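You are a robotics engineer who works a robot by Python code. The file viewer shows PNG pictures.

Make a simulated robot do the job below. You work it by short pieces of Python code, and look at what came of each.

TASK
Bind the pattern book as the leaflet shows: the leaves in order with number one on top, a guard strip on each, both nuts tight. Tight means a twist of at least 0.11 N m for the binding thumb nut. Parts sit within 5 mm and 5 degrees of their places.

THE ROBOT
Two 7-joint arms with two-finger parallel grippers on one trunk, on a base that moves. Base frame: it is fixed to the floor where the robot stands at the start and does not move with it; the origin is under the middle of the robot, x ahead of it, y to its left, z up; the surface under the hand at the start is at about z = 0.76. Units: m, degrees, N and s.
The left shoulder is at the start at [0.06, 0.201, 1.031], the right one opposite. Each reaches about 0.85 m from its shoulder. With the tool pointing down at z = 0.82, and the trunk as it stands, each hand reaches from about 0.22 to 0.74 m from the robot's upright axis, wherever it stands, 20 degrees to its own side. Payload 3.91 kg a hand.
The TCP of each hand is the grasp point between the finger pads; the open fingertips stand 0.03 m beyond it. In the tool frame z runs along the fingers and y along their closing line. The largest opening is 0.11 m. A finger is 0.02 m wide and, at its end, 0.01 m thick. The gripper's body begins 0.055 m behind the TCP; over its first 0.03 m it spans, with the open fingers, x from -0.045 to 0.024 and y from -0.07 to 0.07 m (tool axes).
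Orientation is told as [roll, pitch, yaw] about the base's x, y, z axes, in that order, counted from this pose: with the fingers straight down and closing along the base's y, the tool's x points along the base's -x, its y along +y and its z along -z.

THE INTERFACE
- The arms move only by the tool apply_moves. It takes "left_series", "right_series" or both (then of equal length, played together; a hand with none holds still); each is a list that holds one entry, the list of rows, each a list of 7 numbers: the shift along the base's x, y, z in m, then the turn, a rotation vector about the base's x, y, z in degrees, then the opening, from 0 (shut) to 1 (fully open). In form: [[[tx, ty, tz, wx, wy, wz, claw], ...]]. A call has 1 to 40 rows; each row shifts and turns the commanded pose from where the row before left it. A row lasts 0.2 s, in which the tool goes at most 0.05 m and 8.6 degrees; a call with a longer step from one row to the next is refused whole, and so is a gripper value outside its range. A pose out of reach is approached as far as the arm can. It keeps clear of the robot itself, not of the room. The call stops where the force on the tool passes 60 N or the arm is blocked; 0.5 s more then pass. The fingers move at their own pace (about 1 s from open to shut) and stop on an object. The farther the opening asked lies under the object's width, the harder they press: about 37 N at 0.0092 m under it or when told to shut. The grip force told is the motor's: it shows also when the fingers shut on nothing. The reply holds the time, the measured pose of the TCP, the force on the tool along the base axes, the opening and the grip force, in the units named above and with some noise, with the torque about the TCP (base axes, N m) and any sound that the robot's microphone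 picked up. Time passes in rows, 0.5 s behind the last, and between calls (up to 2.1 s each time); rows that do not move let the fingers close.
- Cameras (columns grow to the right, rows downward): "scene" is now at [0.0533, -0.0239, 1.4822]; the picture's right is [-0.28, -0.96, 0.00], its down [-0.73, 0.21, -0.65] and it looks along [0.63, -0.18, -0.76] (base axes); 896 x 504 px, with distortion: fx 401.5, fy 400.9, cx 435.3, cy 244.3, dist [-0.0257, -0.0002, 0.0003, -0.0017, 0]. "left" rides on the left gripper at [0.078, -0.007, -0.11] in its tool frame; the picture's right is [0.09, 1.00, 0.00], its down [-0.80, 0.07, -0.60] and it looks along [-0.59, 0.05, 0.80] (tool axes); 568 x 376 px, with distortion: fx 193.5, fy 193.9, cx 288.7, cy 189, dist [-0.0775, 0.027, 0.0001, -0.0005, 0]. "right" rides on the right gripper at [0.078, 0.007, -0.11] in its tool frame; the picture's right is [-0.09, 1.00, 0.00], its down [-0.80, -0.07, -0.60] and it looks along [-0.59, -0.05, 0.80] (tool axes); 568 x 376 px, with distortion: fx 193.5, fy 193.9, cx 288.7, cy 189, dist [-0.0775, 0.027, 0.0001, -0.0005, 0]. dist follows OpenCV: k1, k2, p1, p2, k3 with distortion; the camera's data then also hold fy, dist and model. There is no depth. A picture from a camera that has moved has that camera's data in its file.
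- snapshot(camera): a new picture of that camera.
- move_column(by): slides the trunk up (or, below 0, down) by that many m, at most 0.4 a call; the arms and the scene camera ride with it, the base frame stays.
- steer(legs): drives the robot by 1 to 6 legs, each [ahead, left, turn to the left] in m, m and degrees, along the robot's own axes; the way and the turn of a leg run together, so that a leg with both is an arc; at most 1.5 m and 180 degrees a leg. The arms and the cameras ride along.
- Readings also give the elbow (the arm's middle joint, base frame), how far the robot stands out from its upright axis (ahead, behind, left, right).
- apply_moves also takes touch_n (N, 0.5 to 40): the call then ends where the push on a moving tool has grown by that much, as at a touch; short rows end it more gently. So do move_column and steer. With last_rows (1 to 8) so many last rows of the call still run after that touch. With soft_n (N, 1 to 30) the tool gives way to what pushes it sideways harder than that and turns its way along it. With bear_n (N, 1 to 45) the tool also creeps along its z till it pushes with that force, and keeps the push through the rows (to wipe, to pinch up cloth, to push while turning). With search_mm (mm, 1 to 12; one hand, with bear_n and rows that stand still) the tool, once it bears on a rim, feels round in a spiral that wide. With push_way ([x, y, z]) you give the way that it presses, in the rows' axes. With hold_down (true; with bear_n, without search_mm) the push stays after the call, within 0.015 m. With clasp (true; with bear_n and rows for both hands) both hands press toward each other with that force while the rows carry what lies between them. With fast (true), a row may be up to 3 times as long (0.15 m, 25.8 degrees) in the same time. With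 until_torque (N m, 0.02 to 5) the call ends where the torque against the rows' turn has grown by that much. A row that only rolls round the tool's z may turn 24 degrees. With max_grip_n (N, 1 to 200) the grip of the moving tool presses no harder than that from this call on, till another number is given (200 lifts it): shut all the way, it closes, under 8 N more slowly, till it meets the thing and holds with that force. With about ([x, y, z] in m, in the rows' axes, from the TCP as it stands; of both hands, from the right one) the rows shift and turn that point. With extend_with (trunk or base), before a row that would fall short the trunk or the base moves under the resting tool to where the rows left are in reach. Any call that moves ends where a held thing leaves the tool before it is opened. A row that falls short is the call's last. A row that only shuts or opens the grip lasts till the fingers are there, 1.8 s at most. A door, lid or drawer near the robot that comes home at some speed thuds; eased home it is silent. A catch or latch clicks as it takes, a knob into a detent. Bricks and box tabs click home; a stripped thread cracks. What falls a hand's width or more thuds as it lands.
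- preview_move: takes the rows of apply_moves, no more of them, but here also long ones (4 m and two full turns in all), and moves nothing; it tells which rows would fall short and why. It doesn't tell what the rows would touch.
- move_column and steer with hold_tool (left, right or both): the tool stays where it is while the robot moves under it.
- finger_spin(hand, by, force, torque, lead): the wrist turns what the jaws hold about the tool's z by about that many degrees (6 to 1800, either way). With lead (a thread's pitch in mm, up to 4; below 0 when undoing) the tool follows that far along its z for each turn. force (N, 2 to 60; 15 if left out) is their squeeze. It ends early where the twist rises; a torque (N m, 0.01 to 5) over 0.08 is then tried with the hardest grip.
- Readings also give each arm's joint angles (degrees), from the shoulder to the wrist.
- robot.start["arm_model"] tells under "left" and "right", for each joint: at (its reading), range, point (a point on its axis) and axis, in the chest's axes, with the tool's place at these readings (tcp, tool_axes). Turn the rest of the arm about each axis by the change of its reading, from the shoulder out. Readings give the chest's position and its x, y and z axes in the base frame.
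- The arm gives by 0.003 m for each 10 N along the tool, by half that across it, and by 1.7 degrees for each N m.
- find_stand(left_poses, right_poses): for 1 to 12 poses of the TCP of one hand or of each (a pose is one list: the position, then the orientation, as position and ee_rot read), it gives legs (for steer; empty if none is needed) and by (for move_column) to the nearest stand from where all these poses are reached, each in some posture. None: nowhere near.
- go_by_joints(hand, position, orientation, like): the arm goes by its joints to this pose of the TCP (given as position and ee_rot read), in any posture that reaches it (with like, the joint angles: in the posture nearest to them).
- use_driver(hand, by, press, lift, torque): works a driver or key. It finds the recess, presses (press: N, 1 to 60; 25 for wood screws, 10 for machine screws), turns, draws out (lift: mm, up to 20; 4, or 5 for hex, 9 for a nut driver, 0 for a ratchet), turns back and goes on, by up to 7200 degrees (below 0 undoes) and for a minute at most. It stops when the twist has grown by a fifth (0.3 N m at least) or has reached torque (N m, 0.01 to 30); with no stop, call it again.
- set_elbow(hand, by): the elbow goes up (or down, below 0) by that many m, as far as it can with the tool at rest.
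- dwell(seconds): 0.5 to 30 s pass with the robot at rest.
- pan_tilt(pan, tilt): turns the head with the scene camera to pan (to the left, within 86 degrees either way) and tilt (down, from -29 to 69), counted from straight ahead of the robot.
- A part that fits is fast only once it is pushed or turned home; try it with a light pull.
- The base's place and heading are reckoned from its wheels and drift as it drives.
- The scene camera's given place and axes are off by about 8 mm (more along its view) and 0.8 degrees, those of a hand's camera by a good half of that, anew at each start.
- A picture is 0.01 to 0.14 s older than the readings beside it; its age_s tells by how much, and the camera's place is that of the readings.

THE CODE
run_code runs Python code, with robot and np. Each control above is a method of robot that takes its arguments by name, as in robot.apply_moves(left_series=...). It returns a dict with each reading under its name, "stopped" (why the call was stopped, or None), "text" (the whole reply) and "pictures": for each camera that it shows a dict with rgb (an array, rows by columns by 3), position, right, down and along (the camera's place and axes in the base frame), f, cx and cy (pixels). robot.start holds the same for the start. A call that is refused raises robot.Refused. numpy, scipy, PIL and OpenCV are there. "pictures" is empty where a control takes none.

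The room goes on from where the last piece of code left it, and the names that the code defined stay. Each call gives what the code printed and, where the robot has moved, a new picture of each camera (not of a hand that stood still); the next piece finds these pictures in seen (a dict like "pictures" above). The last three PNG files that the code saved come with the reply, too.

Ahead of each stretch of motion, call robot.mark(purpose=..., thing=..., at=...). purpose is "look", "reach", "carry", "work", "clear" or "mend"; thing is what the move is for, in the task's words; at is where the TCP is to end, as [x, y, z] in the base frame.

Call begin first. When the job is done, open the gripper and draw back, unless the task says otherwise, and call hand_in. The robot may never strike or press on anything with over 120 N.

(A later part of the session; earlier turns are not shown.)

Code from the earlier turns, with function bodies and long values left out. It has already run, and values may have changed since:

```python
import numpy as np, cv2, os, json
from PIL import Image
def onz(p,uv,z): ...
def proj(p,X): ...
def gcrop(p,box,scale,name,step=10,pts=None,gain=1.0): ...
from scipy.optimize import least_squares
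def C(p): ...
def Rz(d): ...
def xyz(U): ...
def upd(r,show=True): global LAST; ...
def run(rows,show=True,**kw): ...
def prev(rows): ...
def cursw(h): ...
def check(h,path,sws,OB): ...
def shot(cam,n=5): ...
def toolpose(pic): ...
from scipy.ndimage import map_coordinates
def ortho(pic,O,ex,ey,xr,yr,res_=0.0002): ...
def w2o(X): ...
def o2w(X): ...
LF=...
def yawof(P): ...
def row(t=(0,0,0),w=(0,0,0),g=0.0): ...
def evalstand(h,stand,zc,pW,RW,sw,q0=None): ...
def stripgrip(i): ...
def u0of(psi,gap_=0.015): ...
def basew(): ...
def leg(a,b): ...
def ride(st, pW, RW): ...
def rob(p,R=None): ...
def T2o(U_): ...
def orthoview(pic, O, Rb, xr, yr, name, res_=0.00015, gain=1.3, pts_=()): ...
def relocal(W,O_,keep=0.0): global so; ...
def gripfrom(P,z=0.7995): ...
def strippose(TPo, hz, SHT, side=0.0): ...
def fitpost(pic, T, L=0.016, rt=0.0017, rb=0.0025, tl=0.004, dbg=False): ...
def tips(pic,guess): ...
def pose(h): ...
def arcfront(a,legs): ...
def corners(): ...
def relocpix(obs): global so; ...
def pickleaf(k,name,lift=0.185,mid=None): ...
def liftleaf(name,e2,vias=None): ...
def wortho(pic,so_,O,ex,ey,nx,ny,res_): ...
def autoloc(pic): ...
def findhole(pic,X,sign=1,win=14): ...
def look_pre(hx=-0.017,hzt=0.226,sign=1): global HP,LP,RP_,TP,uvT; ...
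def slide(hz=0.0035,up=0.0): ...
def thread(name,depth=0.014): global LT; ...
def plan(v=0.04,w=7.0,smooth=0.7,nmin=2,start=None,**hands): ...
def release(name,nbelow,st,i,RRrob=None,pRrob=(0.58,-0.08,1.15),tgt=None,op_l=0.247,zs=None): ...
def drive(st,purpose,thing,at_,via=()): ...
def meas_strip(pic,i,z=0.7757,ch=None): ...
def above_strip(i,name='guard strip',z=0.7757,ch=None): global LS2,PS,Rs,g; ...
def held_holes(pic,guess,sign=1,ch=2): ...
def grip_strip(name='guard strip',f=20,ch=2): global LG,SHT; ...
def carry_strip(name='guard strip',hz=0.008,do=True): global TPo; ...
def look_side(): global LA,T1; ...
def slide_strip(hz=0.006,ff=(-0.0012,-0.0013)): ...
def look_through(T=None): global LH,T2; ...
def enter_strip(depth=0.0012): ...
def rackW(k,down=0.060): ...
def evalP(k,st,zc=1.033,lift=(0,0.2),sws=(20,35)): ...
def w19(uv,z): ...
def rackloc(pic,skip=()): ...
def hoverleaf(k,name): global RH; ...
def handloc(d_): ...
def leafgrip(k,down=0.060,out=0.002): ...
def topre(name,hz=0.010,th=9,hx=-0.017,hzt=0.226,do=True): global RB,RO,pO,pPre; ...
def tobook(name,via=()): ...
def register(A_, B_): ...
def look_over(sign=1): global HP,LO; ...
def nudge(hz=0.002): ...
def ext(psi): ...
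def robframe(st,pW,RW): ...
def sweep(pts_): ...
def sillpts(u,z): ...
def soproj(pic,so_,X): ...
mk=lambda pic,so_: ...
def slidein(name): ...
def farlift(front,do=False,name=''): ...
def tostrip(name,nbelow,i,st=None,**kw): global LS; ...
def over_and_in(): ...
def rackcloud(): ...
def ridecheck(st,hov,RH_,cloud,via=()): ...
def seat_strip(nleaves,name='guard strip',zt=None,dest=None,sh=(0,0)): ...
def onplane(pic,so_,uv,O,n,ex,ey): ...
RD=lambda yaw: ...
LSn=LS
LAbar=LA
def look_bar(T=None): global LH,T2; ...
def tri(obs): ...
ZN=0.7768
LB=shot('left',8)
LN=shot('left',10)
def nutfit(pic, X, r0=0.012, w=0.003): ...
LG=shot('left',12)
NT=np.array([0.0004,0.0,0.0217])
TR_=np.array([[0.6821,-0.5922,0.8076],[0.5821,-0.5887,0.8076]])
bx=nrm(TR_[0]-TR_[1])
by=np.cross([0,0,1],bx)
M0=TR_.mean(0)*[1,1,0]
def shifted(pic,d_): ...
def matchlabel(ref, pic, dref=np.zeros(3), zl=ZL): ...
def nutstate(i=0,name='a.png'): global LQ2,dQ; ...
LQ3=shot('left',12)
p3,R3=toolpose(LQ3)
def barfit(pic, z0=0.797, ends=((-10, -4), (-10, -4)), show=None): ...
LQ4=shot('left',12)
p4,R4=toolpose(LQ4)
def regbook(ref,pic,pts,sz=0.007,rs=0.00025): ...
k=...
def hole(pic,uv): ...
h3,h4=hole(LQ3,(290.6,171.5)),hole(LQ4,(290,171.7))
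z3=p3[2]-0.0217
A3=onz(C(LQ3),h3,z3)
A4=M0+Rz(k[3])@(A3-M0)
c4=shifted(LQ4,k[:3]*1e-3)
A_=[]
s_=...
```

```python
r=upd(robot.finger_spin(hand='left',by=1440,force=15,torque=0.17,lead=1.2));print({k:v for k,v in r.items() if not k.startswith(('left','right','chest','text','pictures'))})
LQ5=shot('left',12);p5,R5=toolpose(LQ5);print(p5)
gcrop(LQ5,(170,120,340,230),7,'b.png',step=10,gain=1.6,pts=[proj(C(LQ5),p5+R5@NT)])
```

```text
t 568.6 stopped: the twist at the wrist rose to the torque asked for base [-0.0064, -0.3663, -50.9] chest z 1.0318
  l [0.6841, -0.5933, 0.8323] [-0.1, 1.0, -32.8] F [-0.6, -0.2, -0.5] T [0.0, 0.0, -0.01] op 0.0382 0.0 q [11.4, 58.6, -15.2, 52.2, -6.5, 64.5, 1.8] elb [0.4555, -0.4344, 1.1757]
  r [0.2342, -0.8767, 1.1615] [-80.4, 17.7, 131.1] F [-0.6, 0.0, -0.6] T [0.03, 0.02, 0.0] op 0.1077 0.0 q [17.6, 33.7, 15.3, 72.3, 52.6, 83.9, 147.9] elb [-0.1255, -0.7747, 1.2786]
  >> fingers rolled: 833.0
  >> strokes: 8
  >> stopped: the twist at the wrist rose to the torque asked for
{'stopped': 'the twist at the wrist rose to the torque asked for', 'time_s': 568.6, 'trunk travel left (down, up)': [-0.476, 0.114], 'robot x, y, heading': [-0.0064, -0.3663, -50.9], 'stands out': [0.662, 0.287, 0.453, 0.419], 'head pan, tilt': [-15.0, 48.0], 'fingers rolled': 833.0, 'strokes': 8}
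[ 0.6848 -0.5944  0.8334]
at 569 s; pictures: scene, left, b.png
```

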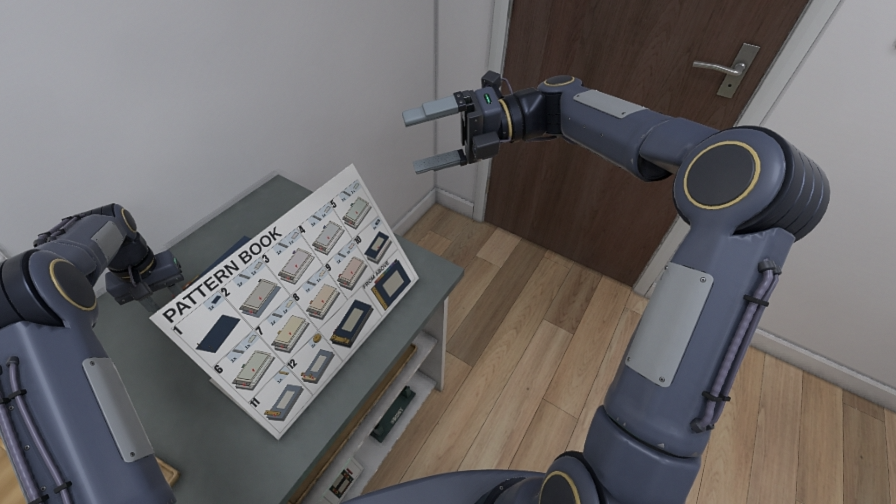

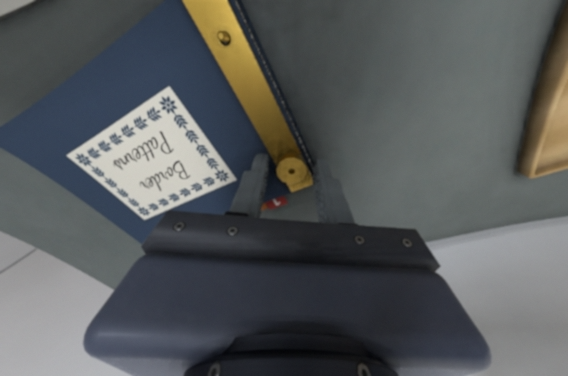

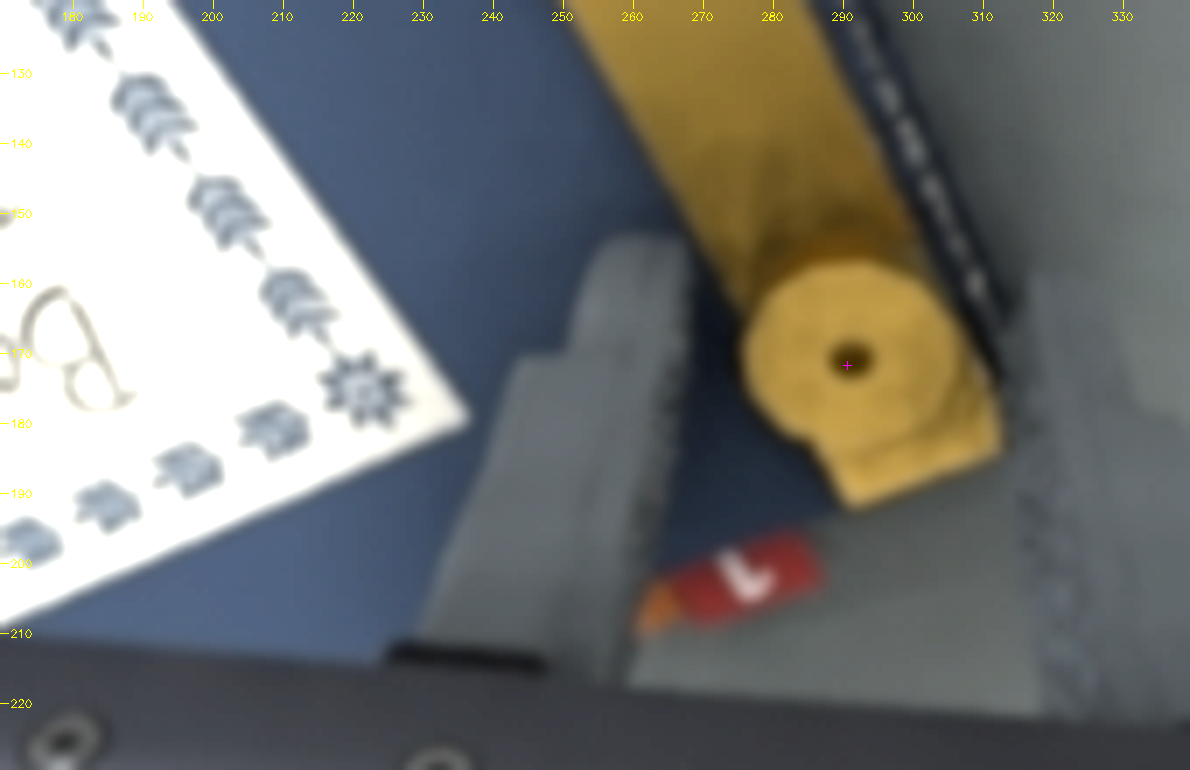

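```python
LQ5=shot('left',24);p5,R5=toolpose(LQ5)
d_,n_,e_=matchlabel(LAbar,LQ5,zl=0.7943);print('label shift',(d_*1e3).round(2),n_,e_)
c5=shifted(LQ5,d_);h5=hole(LQ5,(291,171))
P5=dict(LQ5);P5['position']=np.array(LQ5['position'])+d_
s_=least_squares(lambda z:proj(c5,TR_[0]*[1,1,0]+[0,0,z[0]])-h5,[0.81]);print('nut top z on the post axis',s_.x,s_.fun,'tcp',p5+d_)
print('near tip px',proj(c5,TR_[1]))
A_=[orthoview(P5,M0+[0,0,z_],Rz(88),(-.025,.025),(-.09,.075),None,res_=0.00012,gain=1.4,pts_=[t_*[1,1,0]+[0,0,z_] for t_ in TR_]) for z_ in (0.7963,0.8076)]
Image.fromarray(np.vstack(A_)).save('a.png')
gcrop(LQ5,(265,140,320,195),16,'b.png',step=5,gain=1.6)
pic=LQ5;X=onz(C(pic),h5,p5[2]-0.0217);im=pic['rgb'].astype(float)[...,1];e=[]
for s1 in (1,-1):
    ts=np.linspace(0.009,0.016,141);v=0
    for a in np.radians([-25,-12,0,12,25]):
        dd=s1*(np.cos(a)*R5[:,1]+np.sin(a)*R5[:,0]);q=proj(C(pic),X+ts[:,None]*dd);v=v+map_coordinates(im,[q[:,1],q[:,0]],order=3)
    dv=np.clip(-np.gradient(v),0,None);dv=np.clip(dv-.5*dv.max(),0,None);e.append((dv*ts).sum()/dv.sum())
print(np.array(e)*1e3)
```

```text
label shift [-1.42  1.05 -1.13] 6 0.3968561451193864
nut top z on the post axis [0.811] [-0.1209  0.0014] tcp [ 0.6834 -0.5933  0.8323]
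near tip px [218.3817  33.99  ]
[12.3923 12.5338]
at 569 s; pictures: a.png, b.png
```

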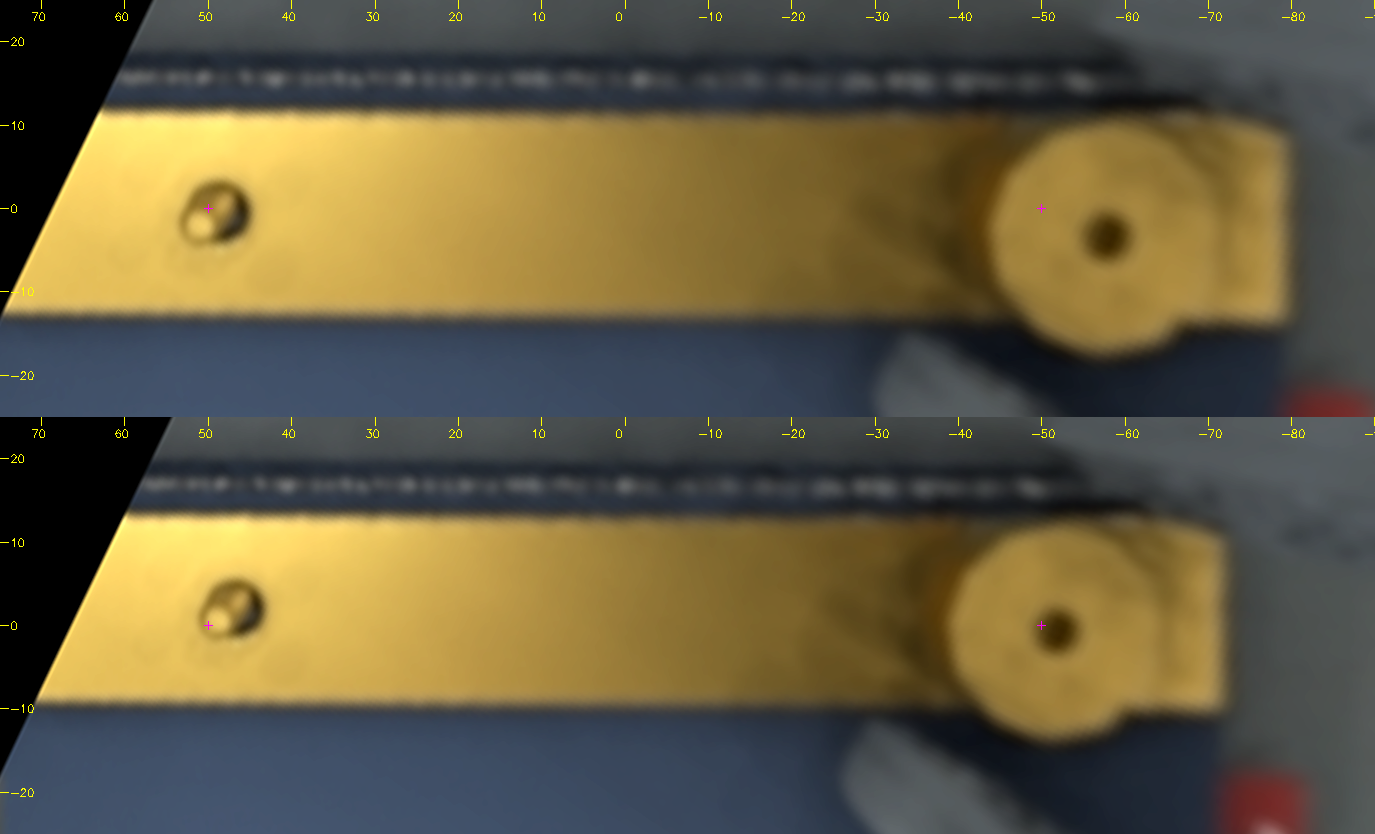

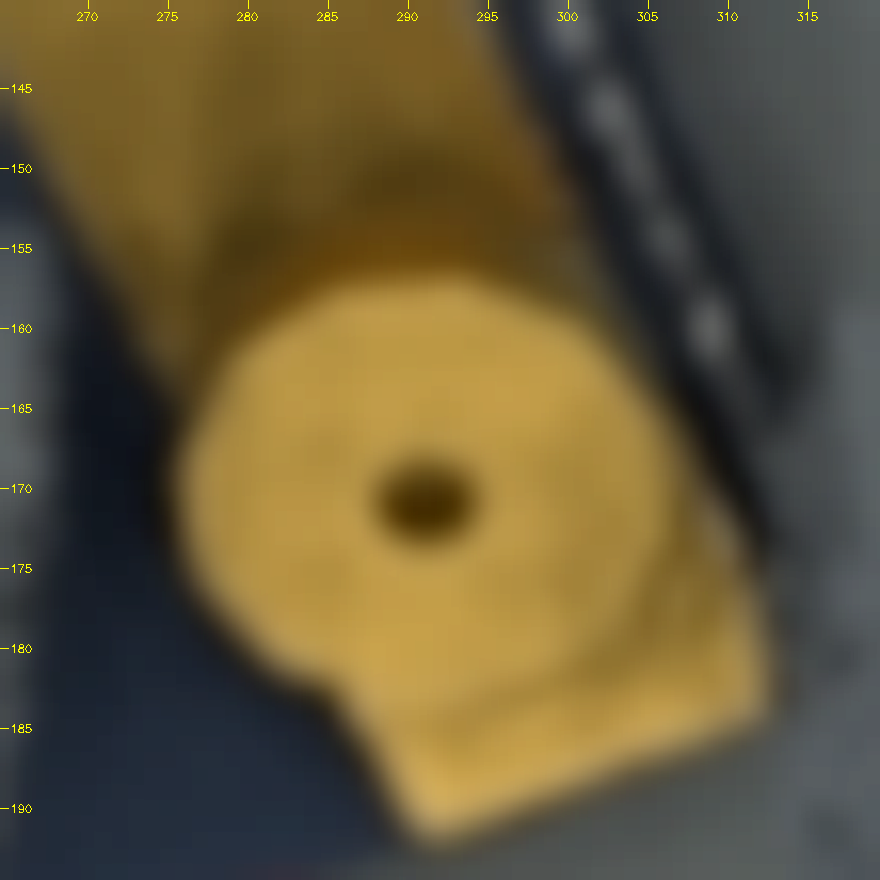

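```python
res=[];A_=[]
for pic,uv in ((LSn,(431.7,35.1)),(LG,(524,143)),(LN,(493,134.5)),(LAbar,(492.3,130.8)),(LB,(535,131))):
    h_=hole(pic,uv);X=onz(C(pic),h_,ZN);res.append((pic,X));cp=C(pic)['position'];print(h_.round(1),X.round(4),'slope',((X-cp)[:2]/(cp[2]-ZN)).round(3))
prof={}
for H in (0.008,0.010,0.012,0.013,0.014,0.016):
    ps=[]
    for pic,X in res:
        im=ortho(C(pic),X-[0,0,H],np.array([1.,0,0]),np.array([0,1.,0]),(-.075,.085),(.022,.045),0.0004).astype(float).mean(2).mean(0);im=im/cv2.GaussianBlur(im[None],(0,0),25)[0]-1;ps.append(im)
    print(H,[round(np.corrcoef(ps[i],ps[j])[0,1],3) for i,j in ((0,3),(1,3),(2,3),(0,4),(1,4),(2,4),(0,1))])
for pic,X in res[:4]: A_.append(orthoview(pic,X-[0,0,0.013],np.eye(3),(-.07,.07),(-.035,.05),None,res_=0.00025,gain=1.2))
Image.fromarray(np.hstack(A_)).save('a.png')
Sx=shot('scene',12);gcrop(Sx,(295,325,345,390),14,'b.png',step=10,gain=1.4)
gcrop(LG,(480,110,560,175),12,'c.png',step=5,gain=1.4)
```

```text
[431.7  35.2] [ 0.6179 -0.3422  0.7768] slope [-0.587 -0.129]
[523.5 143. ] [ 0.6155 -0.3429  0.7768] slope [-1.369  0.267]
[493.1 134.9] [ 0.6155 -0.3417  0.7768] slope [-1.172  0.241]
[492.1 130.6] [ 0.6199 -0.3419  0.7768] slope [0.276 1.141]
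[534.8 131.3] [ 0.62   -0.342   0.7768] slope [0.265 1.357]
code167:8: RuntimeWarning: invalid value encountered in divide
  im=ortho(C(pic),X-[0,0,H],np.array([1.,0,0]),np.array([0,1.,0]),(-.075,.085),(.022,.045),0.0004).astype(float).mean(2).mean(0);im=im/cv2.GaussianBlur(im[None],(0,0),25)[0]-1;ps.append(im)
0.008 [np.float64(0.114), np.float64(0.198), np.float64(0.147), np.float64(nan), np.float64(nan), np.float64(nan), np.float64(0.716)]
0.01 [np.float64(0.151), np.float64(0.19), np.float64(0.158), np.float64(nan), np.float64(nan), np.float64(nan), np.float64(0.912)]
0.012 [np.float64(0.181), np.float64(0.159), np.float64(0.151), np.float64(nan), np.float64(nan), np.float64(nan), np.float64(0.986)]
0.013 [np.float64(0.194), np.float64(0.133), np.float64(0.137), np.float64(nan), np.float64(nan), np.float64(nan), np.float64(0.985)]
0.014 [np.float64(0.204), np.float64(0.106), np.float64(0.119), np.float64(nan), np.float64(nan), np.float64(nan), np.float64(0.967)]
0.016 [np.float64(0.223), np.float64(0.041), np.float64(0.075), np.float64(nan), np.float64(nan), np.float64(nan), np.float64(0.903)]
at 569 s; pictures: a.png, b.png, c.png
```

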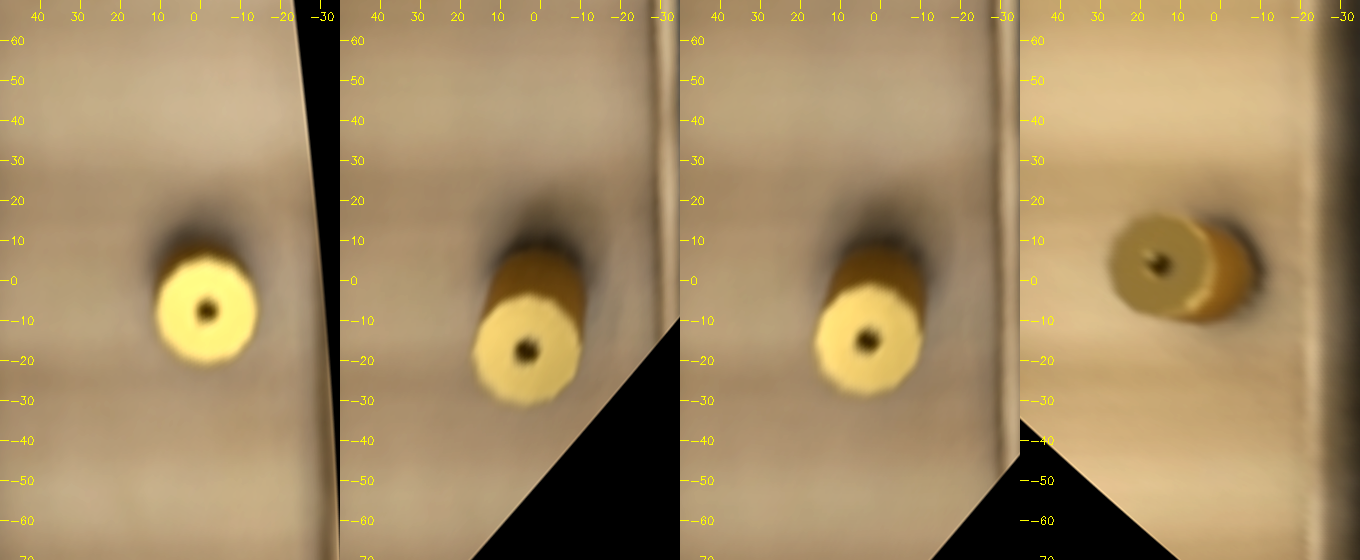

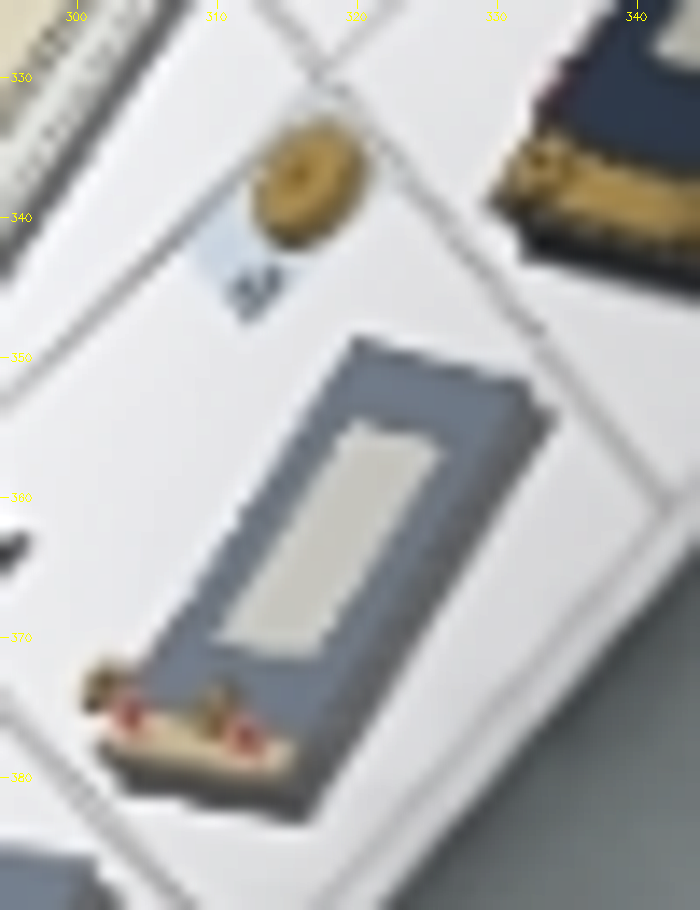

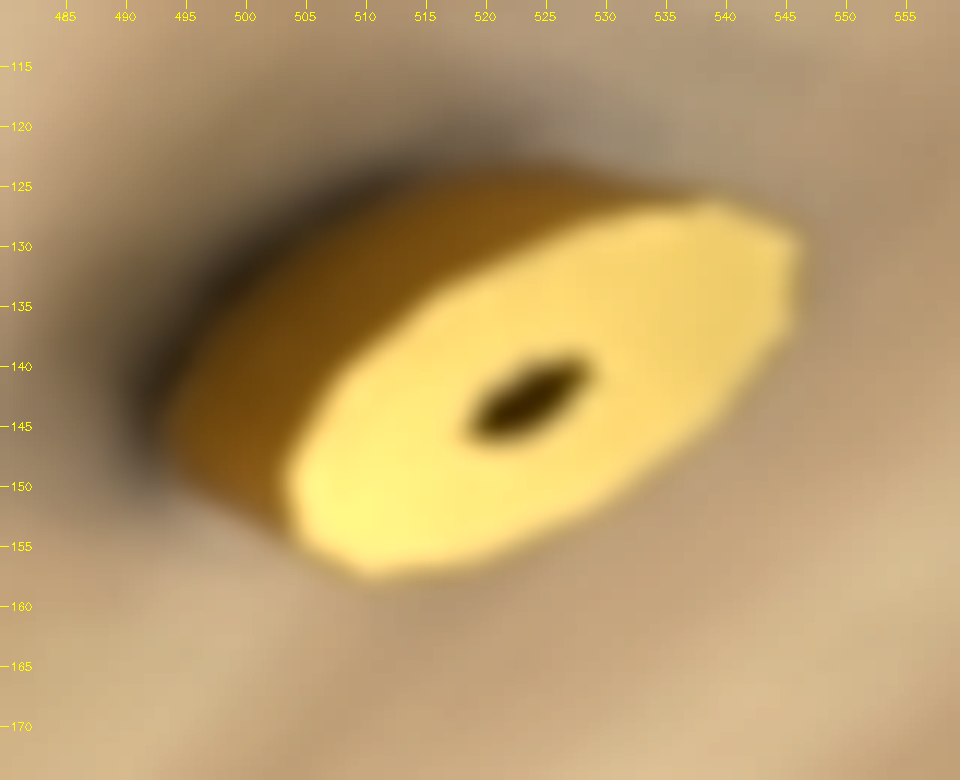

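```python
ZN=0.7775;NN=np.array([0.6182,-0.3422,ZN]);RN=RD(-55.)
for sw in (0,8,20,30):
    q,e,cl=evalstand('left',basew(),1.0318,o2w(TR_[1]*[1,1,0]+[0,0,0.83]),RD(-55),sw,[5,50,-15,77,-8,50,-10]);print(sw,q.round(0),cl.round(3))
p,R=pose('left');pe=NN*[1,1,0]+[0,0,0.821]
robot.mark(purpose='reach',thing='binding thumb nut',at=list(map(float,NN*[1,1,0]+[0,0,0.799])))
rows,path=plan(smooth=.5,left=[(p+[0,0,0.035],R,0.34,0.025),(pe+[0.008,-0.04,0.025],RN,0.29),(pe,RN,0.29)])
check('left',path,(8,),w2o(xyz(LF)));t=prev(rows);assert 'every row' in t['text'];print(path['left'][0][:5].round(3).tolist())
r=run(rows)
LN=shot('left',12);p,R=toolpose(LN);hN=hole(LN,proj(C(LN),NN));X=onz(C(LN),hN,ZN);print(p,hN,(X-p)*1e3,cursw('left'))
orthoview(LN,p*[1,1,0]+[0,0,ZN],Rz(-55),(-.03,.04),(-.045,.045),'a.png',res_=0.0001,gain=1.3,pts_=[X]+[X+0.0125*np.array([np.cos(a),np.sin(a),0]) for a in np.arange(0,6.28,.5236)]);
```

```text
0 [ -3.  50. -26.  80.  -0.  48. -18.] [0.186 0.17  0.028 0.032]
8 [  3.  48. -16.  80. -11.  49. -11.] [0.186 0.17  0.03  0.032]
20 [ 13.  47.   1.  80. -26.  51.  -1.] [0.185 0.169 0.032 0.032]
30 [ 21.  48.  14.  80. -38.  55.   6.] [0.184 0.168 0.033 0.032]
  left sw 8 clear [0.117 0.097 0.062 0.096 0.105] err 0.0 qmin [ 12.  32. -15.  51. -13.  39. -38.] qmax [ 33.  59. -13.  97.  -9.  67.   3.]
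preview: every row is in reach
[[0.685, -0.594, 0.833], [0.685, -0.594, 0.842], [0.684, -0.592, 0.857], [0.679, -0.574, 0.865], [0.67, -0.542, 0.863]]
t 571.4 stopped: None base [-0.0064, -0.3663, -50.9] chest z 1.0322
  l [0.6165, -0.339, 0.819] [-0.1, -0.4, -55.1] F [-0.1, -0.2, 0.6] T [-0.01, 0.01, -0.01] op 0.0318 0.1 q [33.2, 31.4, -12.6, 97.3, -12.2, 38.4, -38.8] elb [0.4296, -0.2851, 1.2673]
  r [0.2345, -0.8765, 1.1615] [-80.4, 17.7, 131.2] F [0.7, -0.4, 0.1] T [0.02, -0.01, -0.03] op 0.1077 0.0 q [17.6, 33.8, 15.3, 72.1, 52.5, 84.0, 147.9] elb [-0.1284, -0.7742, 1.2757]
  >> left joints allow a turn about the tool's z of: [160.0, -260.0]
[ 0.6168 -0.3414  0.8202] [290.9355 161.6583] [  1.5281  -1.3199 -42.6889] 8.00845425374861
at 571 s; pictures: scene, left, a.png
```

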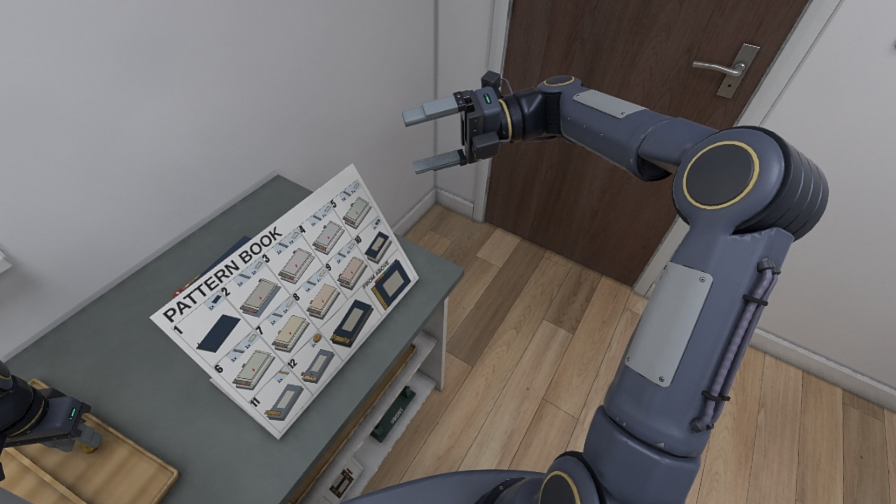

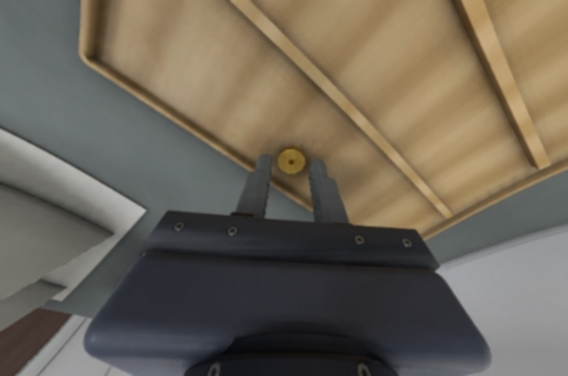

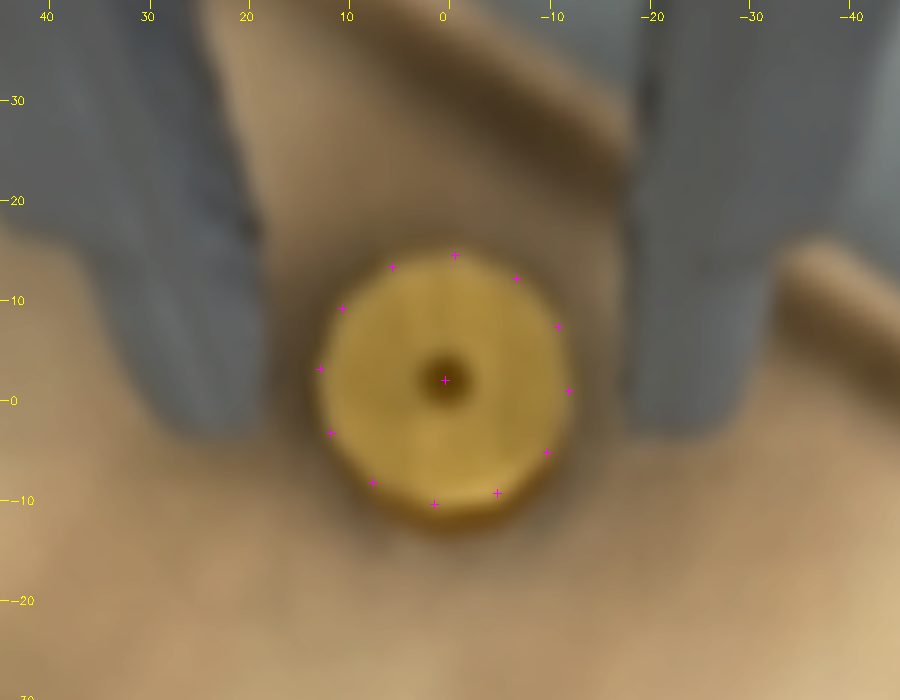

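```python
d_=np.array([0.0013,-0.0011,-0.0208])
r=run({'left':[row([d_[0],d_[1],d_[2]*.25],g=.29),row([0,0,d_[2]*.45],g=.29),row([0,0,d_[2]*.3],g=.29),row(g=.29),row(g=0.0)]},max_grip_n=200)
LG=shot('left',16);p,R=toolpose(LG);hG=hole(LG,(290.6,171.5));print(p,hG,(onz(C(LG),hG,ZN)-p)@R*1e3)
def across(pic,h_,zt=0.0217):
    p,R=toolpose(pic);X=onz(C(pic),h_,p[2]-zt);im=pic['rgb'].astype(float)[...,1];e=[]
    for s1 in (1,-1):
        ts=np.linspace(0.009,0.016,141);v=0
        for a in np.radians([-30,-15,0,15,30]):
            dd=s1*(np.cos(a)*R[:,0]+np.sin(a)*R[:,1]);q=proj(C(pic),X+ts[:,None]*dd);v=v+map_coordinates(im,[q[:,1],q[:,0]],order=3)
        dv=np.clip(-np.gradient(v),0,None);dv=np.clip(dv-.5*dv.max(),0,None);e.append((dv*ts).sum()/dv.sum())
    return np.round(np.array(e)*1e3,2)
print(across(LG,hG),across(LQ3,h3),across(LQ2,hole(LQ2,(290.6,171.5))))
gcrop(LG,(255,130,335,200),12,'a.png',step=5,gain=1.5,pts=[hG])
```

```text
t 573.1 stopped: None base [-0.0064, -0.3663, -50.9] chest z 1.0322
  l [0.6182, -0.3421, 0.7994] [-0.1, -0.4, -55.1] F [0.4, -0.1, -0.1] T [0.01, -0.01, 0.04] op 0.0231 37.0 q [33.9, 34.5, -12.5, 96.6, -12.1, 36.0, -38.7] elb [0.4365, -0.286, 1.2573]
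  r [0.2345, -0.8764, 1.1615] [-80.4, 17.7, 131.2] F [0.3, 0.5, 0.1] T [0.01, 0.0, 0.03] op 0.1077 0.1 q [17.6, 33.8, 15.3, 72.1, 52.5, 84.0, 147.9] elb [-0.1284, -0.7742, 1.2757]
  >> left joints allow a turn about the tool's z of: [160.0, -260.0]
[ 0.6194 -0.3405  0.7989] [290.6457 171.6821] [ 0.6118  0.0131 21.4351]
[12.75 12.28] [12.71 12.6 ] [12.41 10.26]
at 573 s; pictures: scene, left, a.png
```

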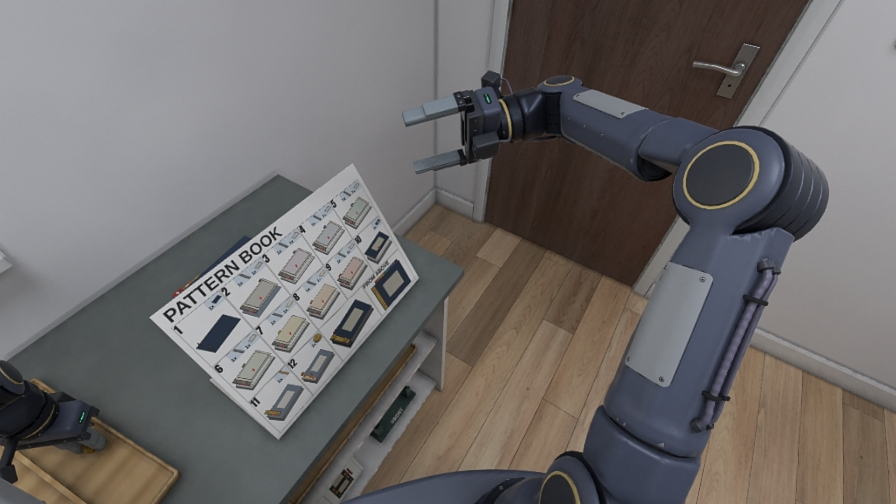

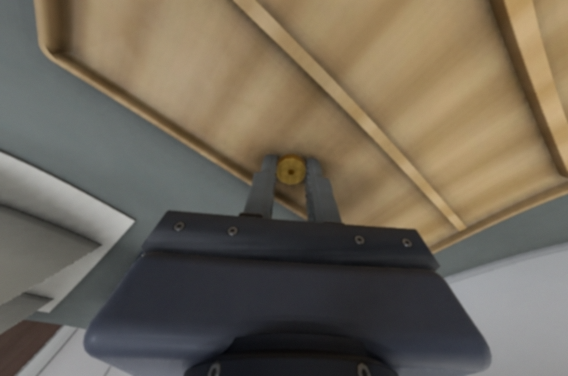

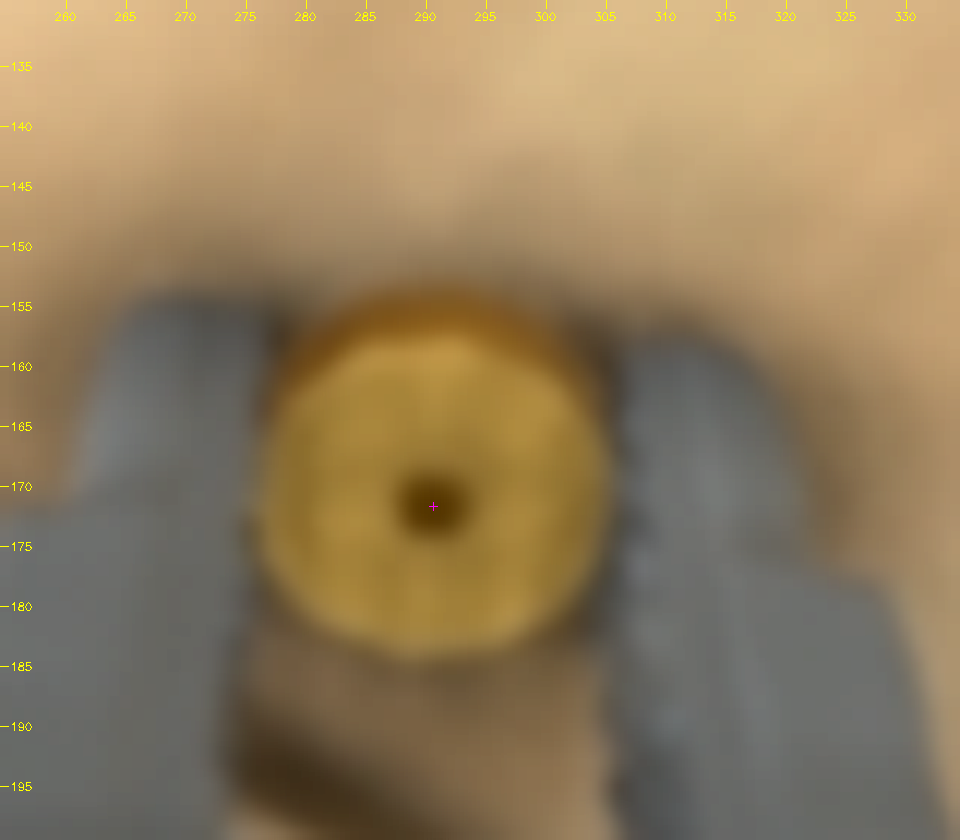

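```python
RP=RD(-55.);PNn=np.array([0.5840,-0.5897,0.8076]);pe=PNn+[0,0,0.005+0.013]-RP@NT
p,R=pose('left')
rows,path=plan(smooth=.5,left=[(p+[0,0,0.04],R,0.0,0.025),(pe+[0.010,0.045,0.014],RP,0.0),(pe,RP,0.0,0.02)])
check('left',path,(8,),w2o(xyz(LF)));t=prev(rows);assert 'every row' in t['text']
robot.mark(purpose='carry',thing='binding thumb nut',at=list(map(float,pe-[0,0,0.009])))
r=run(rows)
LQ=shot('left',20);p,R=toolpose(LQ);print(p,cursw('left'),((C(LQ)['position']-M0)@Rz(88)).round(4),'nut',((p+R@NT-M0)@Rz(88)).round(4))
orthoview(LQ,M0+[0,0,0.7963],Rz(88),(-.06,.03),(-.06,.095),'a.png',res_=0.00012,gain=1.4);
```

```text
left sw 8 clear [0.194 0.18  0.042 0.034 0.055] err 0.0 qmin [  2.  30. -18.  80. -13.  36. -39.] qmax [ 35.  46. -11.  96. -10.  51. -11.]
preview: every row is in reach
t 576.0 stopped: None base [-0.0064, -0.3663, -50.9] chest z 1.0304
  l [0.5834, -0.5921, 0.847] [-0.1, -0.1, -55.0] F [-0.5, -0.4, -0.6] T [0.02, -0.02, 0.0] op 0.0231 37.0 q [4.1, 45.5, -12.0, 80.0, -14.0, 51.4, -8.0] elb [0.413, -0.4119, 1.2452]
  r [0.234, -0.8766, 1.1616] [-80.4, 17.7, 131.1] F [-0.1, 1.1, -0.3] T [-0.03, 0.0, -0.01] op 0.1077 0.1 q [17.6, 33.7, 15.3, 72.3, 52.5, 83.9, 147.9] elb [-0.1269, -0.7752, 1.2745]
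  >> left joints allow a turn about the tool's z of: [190.0, -220.0]
[ 0.5835 -0.5929  0.8478] 11.085474904349393 [0.0571 0.1051 0.9614] nut [-0.0039  0.0487  0.8261]
at 576 s; pictures: scene, left, a.png
```

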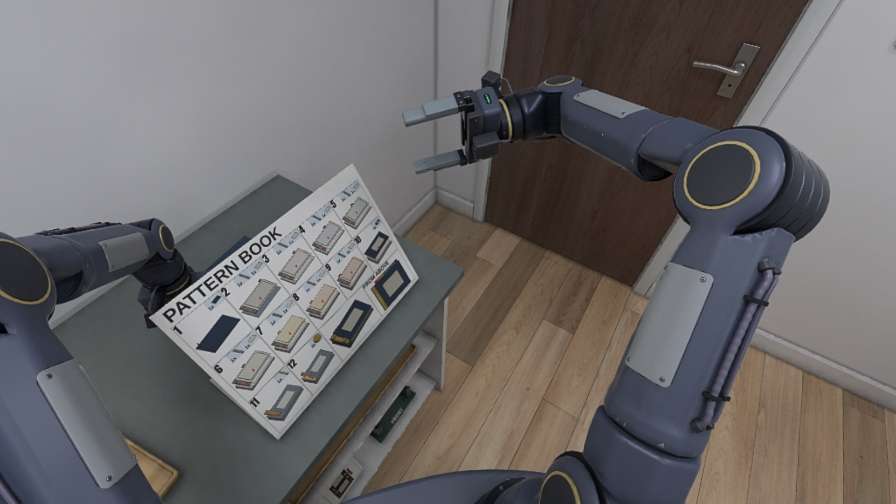

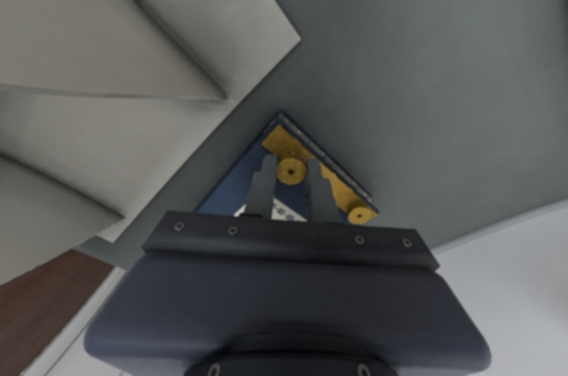

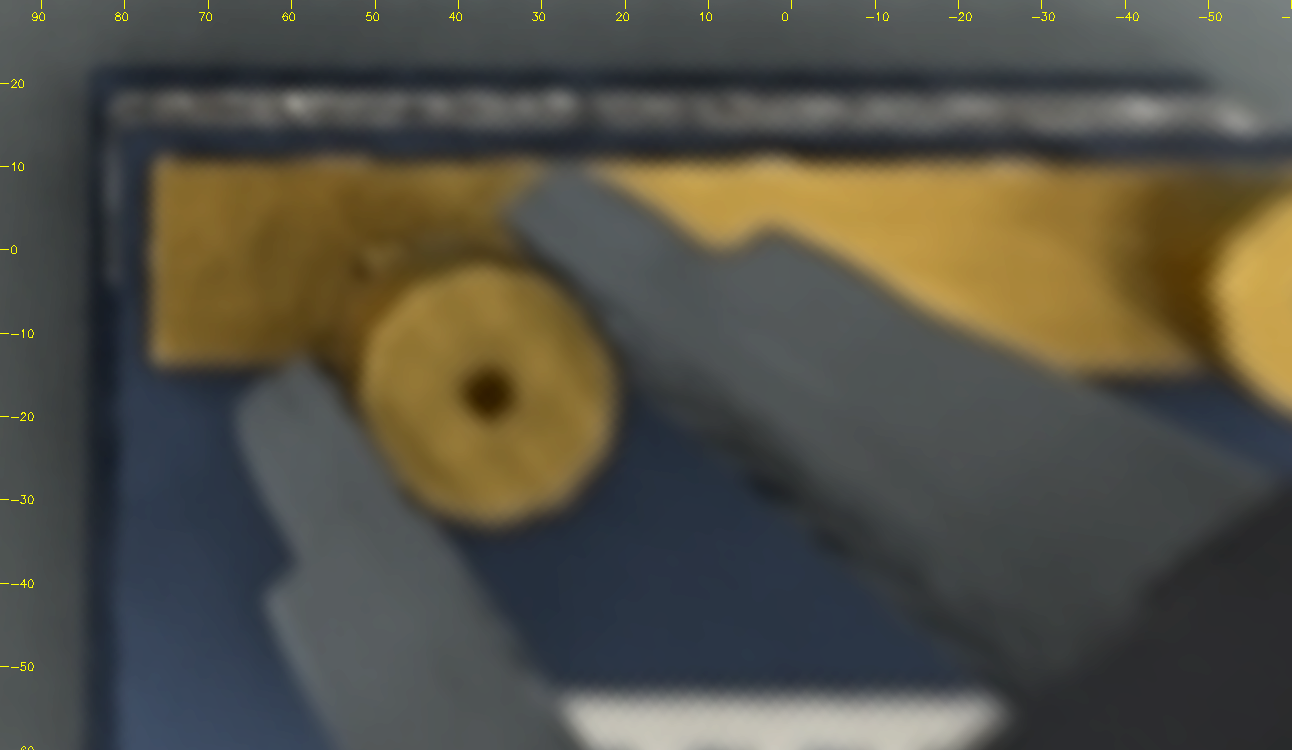

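```python
Q88=Rz(88)
def W(row_,col,z): return M0+Q88@[row_*1e-3,col*1e-3,0]+[0,0,z]
def edge(c_,pic,z,axis,span,others,ch='rb'):
    im=pic['rgb'].astype(float);g=im[...,0]-im[...,2] if ch=='rb' else im[...,0];ts=np.linspace(*span,161);e=[]
    for o in others:
        q=proj(c_,np.array([W(t,o,z) if axis==0 else W(o,t,z) for t in ts]));v=map_coordinates(g,[q[:,1],q[:,0]],order=3);dv=np.clip(-np.gradient(v),0,None);dv=np.clip(dv-.5*dv.max(),0,None);e.append((dv*ts).sum()/dv.sum())
    return round(float(np.mean(e)),2)
hF=hole(LQ,(360,215));print(hF)
for dz in (-0.002,0,0.002):
    c_=C(LQ);z=0.7963+dz
    print(dz,'bar +y',edge(c_,LQ,z,0,(6,15),(72,68,64,60)),edge(c_,LQ,z,0,(6,15),(0,-10,-20,-30)),'-y',edge(c_,LQ,z,0,(-9,-19),(73,70,67,64)),edge(c_,LQ,z,0,(-9,-19),(-40,-43)),'end',edge(c_,LQ,z,1,(72,81),(-8,-4,0,4)),'label',edge(c_,LQ,z-0.002,0,(-59,-48),(15,5,-5,-15),'r'),'far nut',((onz(c_,hF,z+0.0131)-M0)@Q88*1e3)[:2].round(2))
z=0.7963
print('LQ5 +y',edge(c5,LQ5,z,0,(6,15),(58,55,40)),edge(c5,LQ5,z,0,(6,15),(0,-10,-20,-30)),'-y',edge(c5,LQ5,z,0,(-9,-19),(68,64,60)),edge(c5,LQ5,z,0,(-9,-19),(-10,-20)),'far end',edge(c5,LQ5,z,1,(-75,-84),(-8,-4,0,4)),'label',edge(c5,LQ5,z-0.002,0,(-60,-48),(15,5,-5,-15),'r'),'far nut',((onz(c5,h5,z+0.0131)-M0)@Q88*1e3)[:2].round(2))
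gcrop(LQ,(335,195,390,235),18,'b.png',step=5,gain=1.4,pts=[hF]);gcrop(LQ,(255,115,320,190),12,'a.png',step=5,gain=2)
```

```text
[359.063  215.5272]
-0.002 bar +y 10.14 9.92 -y -14.5 -15.31 end 76.57 label -56.43 far nut [ -2.22 -53.62]
0 bar +y 10.71 10.45 -y -13.64 -14.54 end 76.94 label -55.1 far nut [ -1.45 -51.56]
0.002 bar +y 11.3 10.97 -y -12.79 -13.73 end 77.25 label -53.79 far nut [ -0.68 -49.5 ]
LQ5 +y 11.71 11.26 -y -12.6 -12.95 far end -79.33 label -53.91 far nut [ -0.3  -50.92]
at 576 s; pictures: b.png, a.png
```

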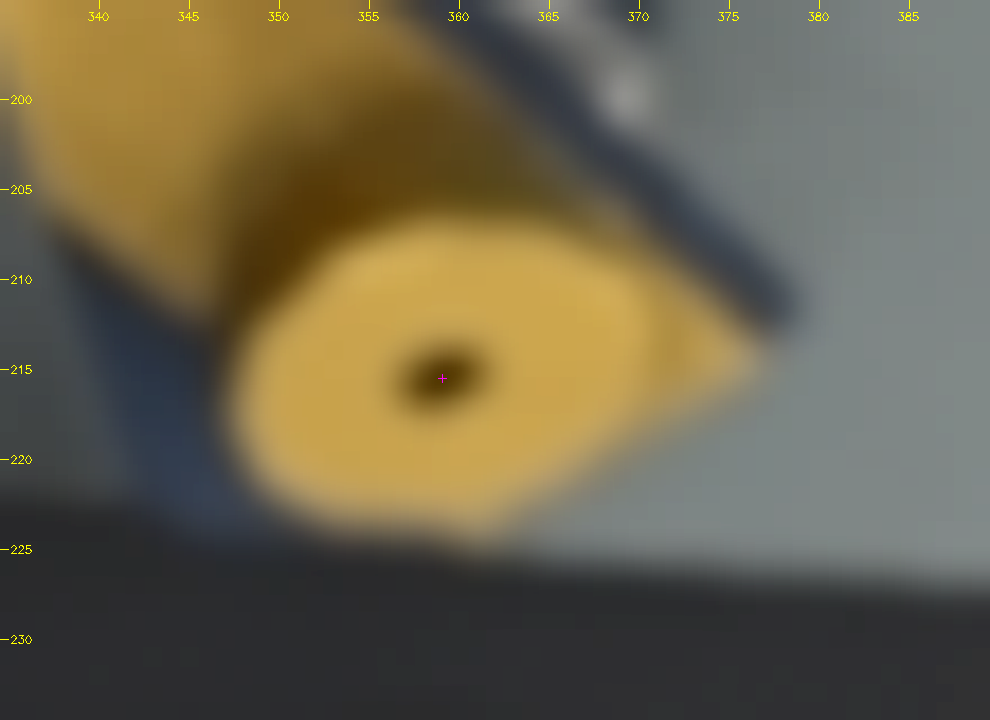

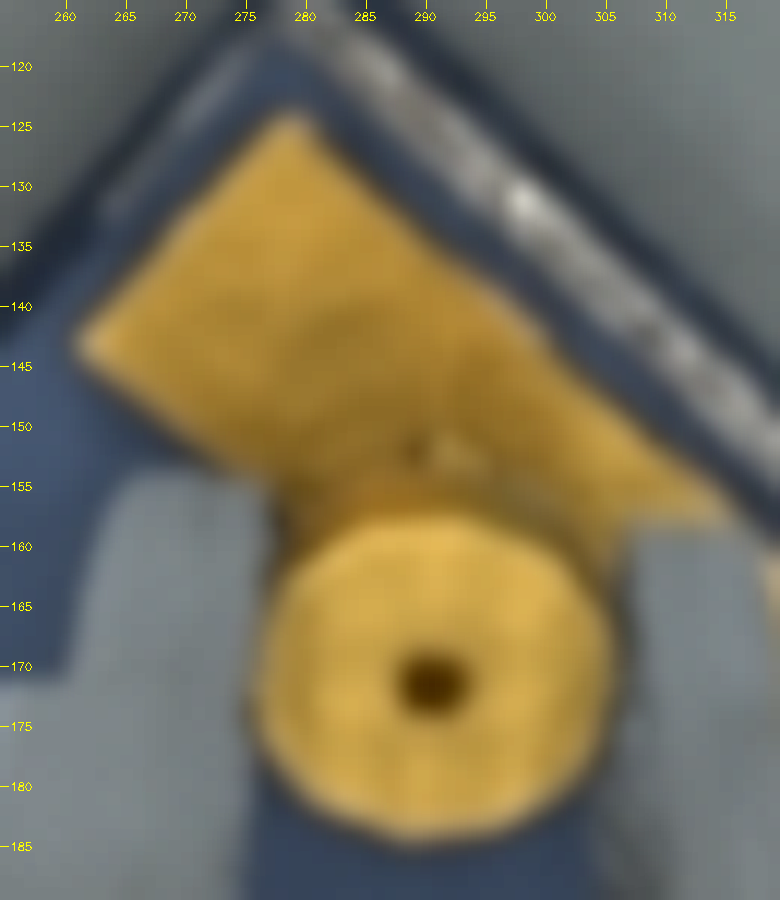

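```python
r=run({'left':[row([-0.0004,0.0026,-0.0003]),row([-0.0001,0.0008,-0.001]),row([0,0,-0.002]),row([0,0,-0.002]),row([0,0,-0.002]),row([0,0,-0.0015]),row([0,0,-0.0015]),row([0,0,-0.0015])]},touch_n=3.5)
LQ2=shot('left',16);p2,R2=toolpose(LQ2);c_=C(LQ2);hF=hole(LQ2,proj(c_,W(-1,-50.5,0.8104)))
print('nut',((p2+R2@NT-M0)@Q88*1e3).round(2))
for dz in (0,0.002):
    z=0.7963+dz
    print(dz,'bar +y',edge(c_,LQ2,z,0,(6,15),(72,68,64,60)),edge(c_,LQ2,z,0,(6,15),(0,-10,-20,-30)),'-y',edge(c_,LQ2,z,0,(-9,-19),(73,71,69)),'end',edge(c_,LQ2,z,1,(72,81),(-8,-4,0,4)),'label',edge(c_,LQ2,z-0.002,0,(-58,-48),(15,10,5,0),'r'),'far nut',((onz(c_,hF,z+0.0131)-M0)@Q88*1e3)[:2].round(2))
gcrop(LQ2,(245,115,395,230),8,'a.png',step=10,gain=1.8,pts=[hF,proj(c_,p2+R2@NT)])
```

```text
t 578.6 stopped: stopped in row 8 (left hand): the force on the tool changed by as much as was asked; the commanded pose now lies on the row's line, as far along as the tool got base [-0.0064, -0.3663, -50.9] chest z 1.0304
  l [0.5826, -0.5898, 0.835] [-0.1, -0.1, -55.0] F [0.6, -1.1, -0.9] T [-0.05, 0.02, -0.04] op 0.0231 37.2 q [4.9, 46.4, -12.1, 80.9, -14.1, 49.4, -8.3] elb [0.4188, -0.4161, 1.2452]
  r [0.234, -0.8768, 1.1615] [-80.4, 17.7, 131.1] F [-0.4, 0.0, -0.1] T [-0.03, 0.0, -0.03] op 0.1077 0.1 q [17.6, 33.7, 15.3, 72.3, 52.5, 83.9, 147.9] elb [-0.1269, -0.7752, 1.2745]
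  >> left joints allow a turn about the tool's z of: [190.0, -220.0]
  >> stopped in row 8 (left hand): the force on the tool changed by as much as was asked; the commanded pose now lies on the row's line, as far along as the tool got
nut [  1.09  49.01 812.9 ]
0 bar +y 12.58 12.32 -y -12.03 end 77.07 label -53.09 far nut [ -3.38 -51.29]
0.002 bar +y 13.23 12.96 -y -11.24 end 77.47 label -51.61 far nut [ -2.44 -49.03]
at 579 s; pictures: scene, left, a.png
```

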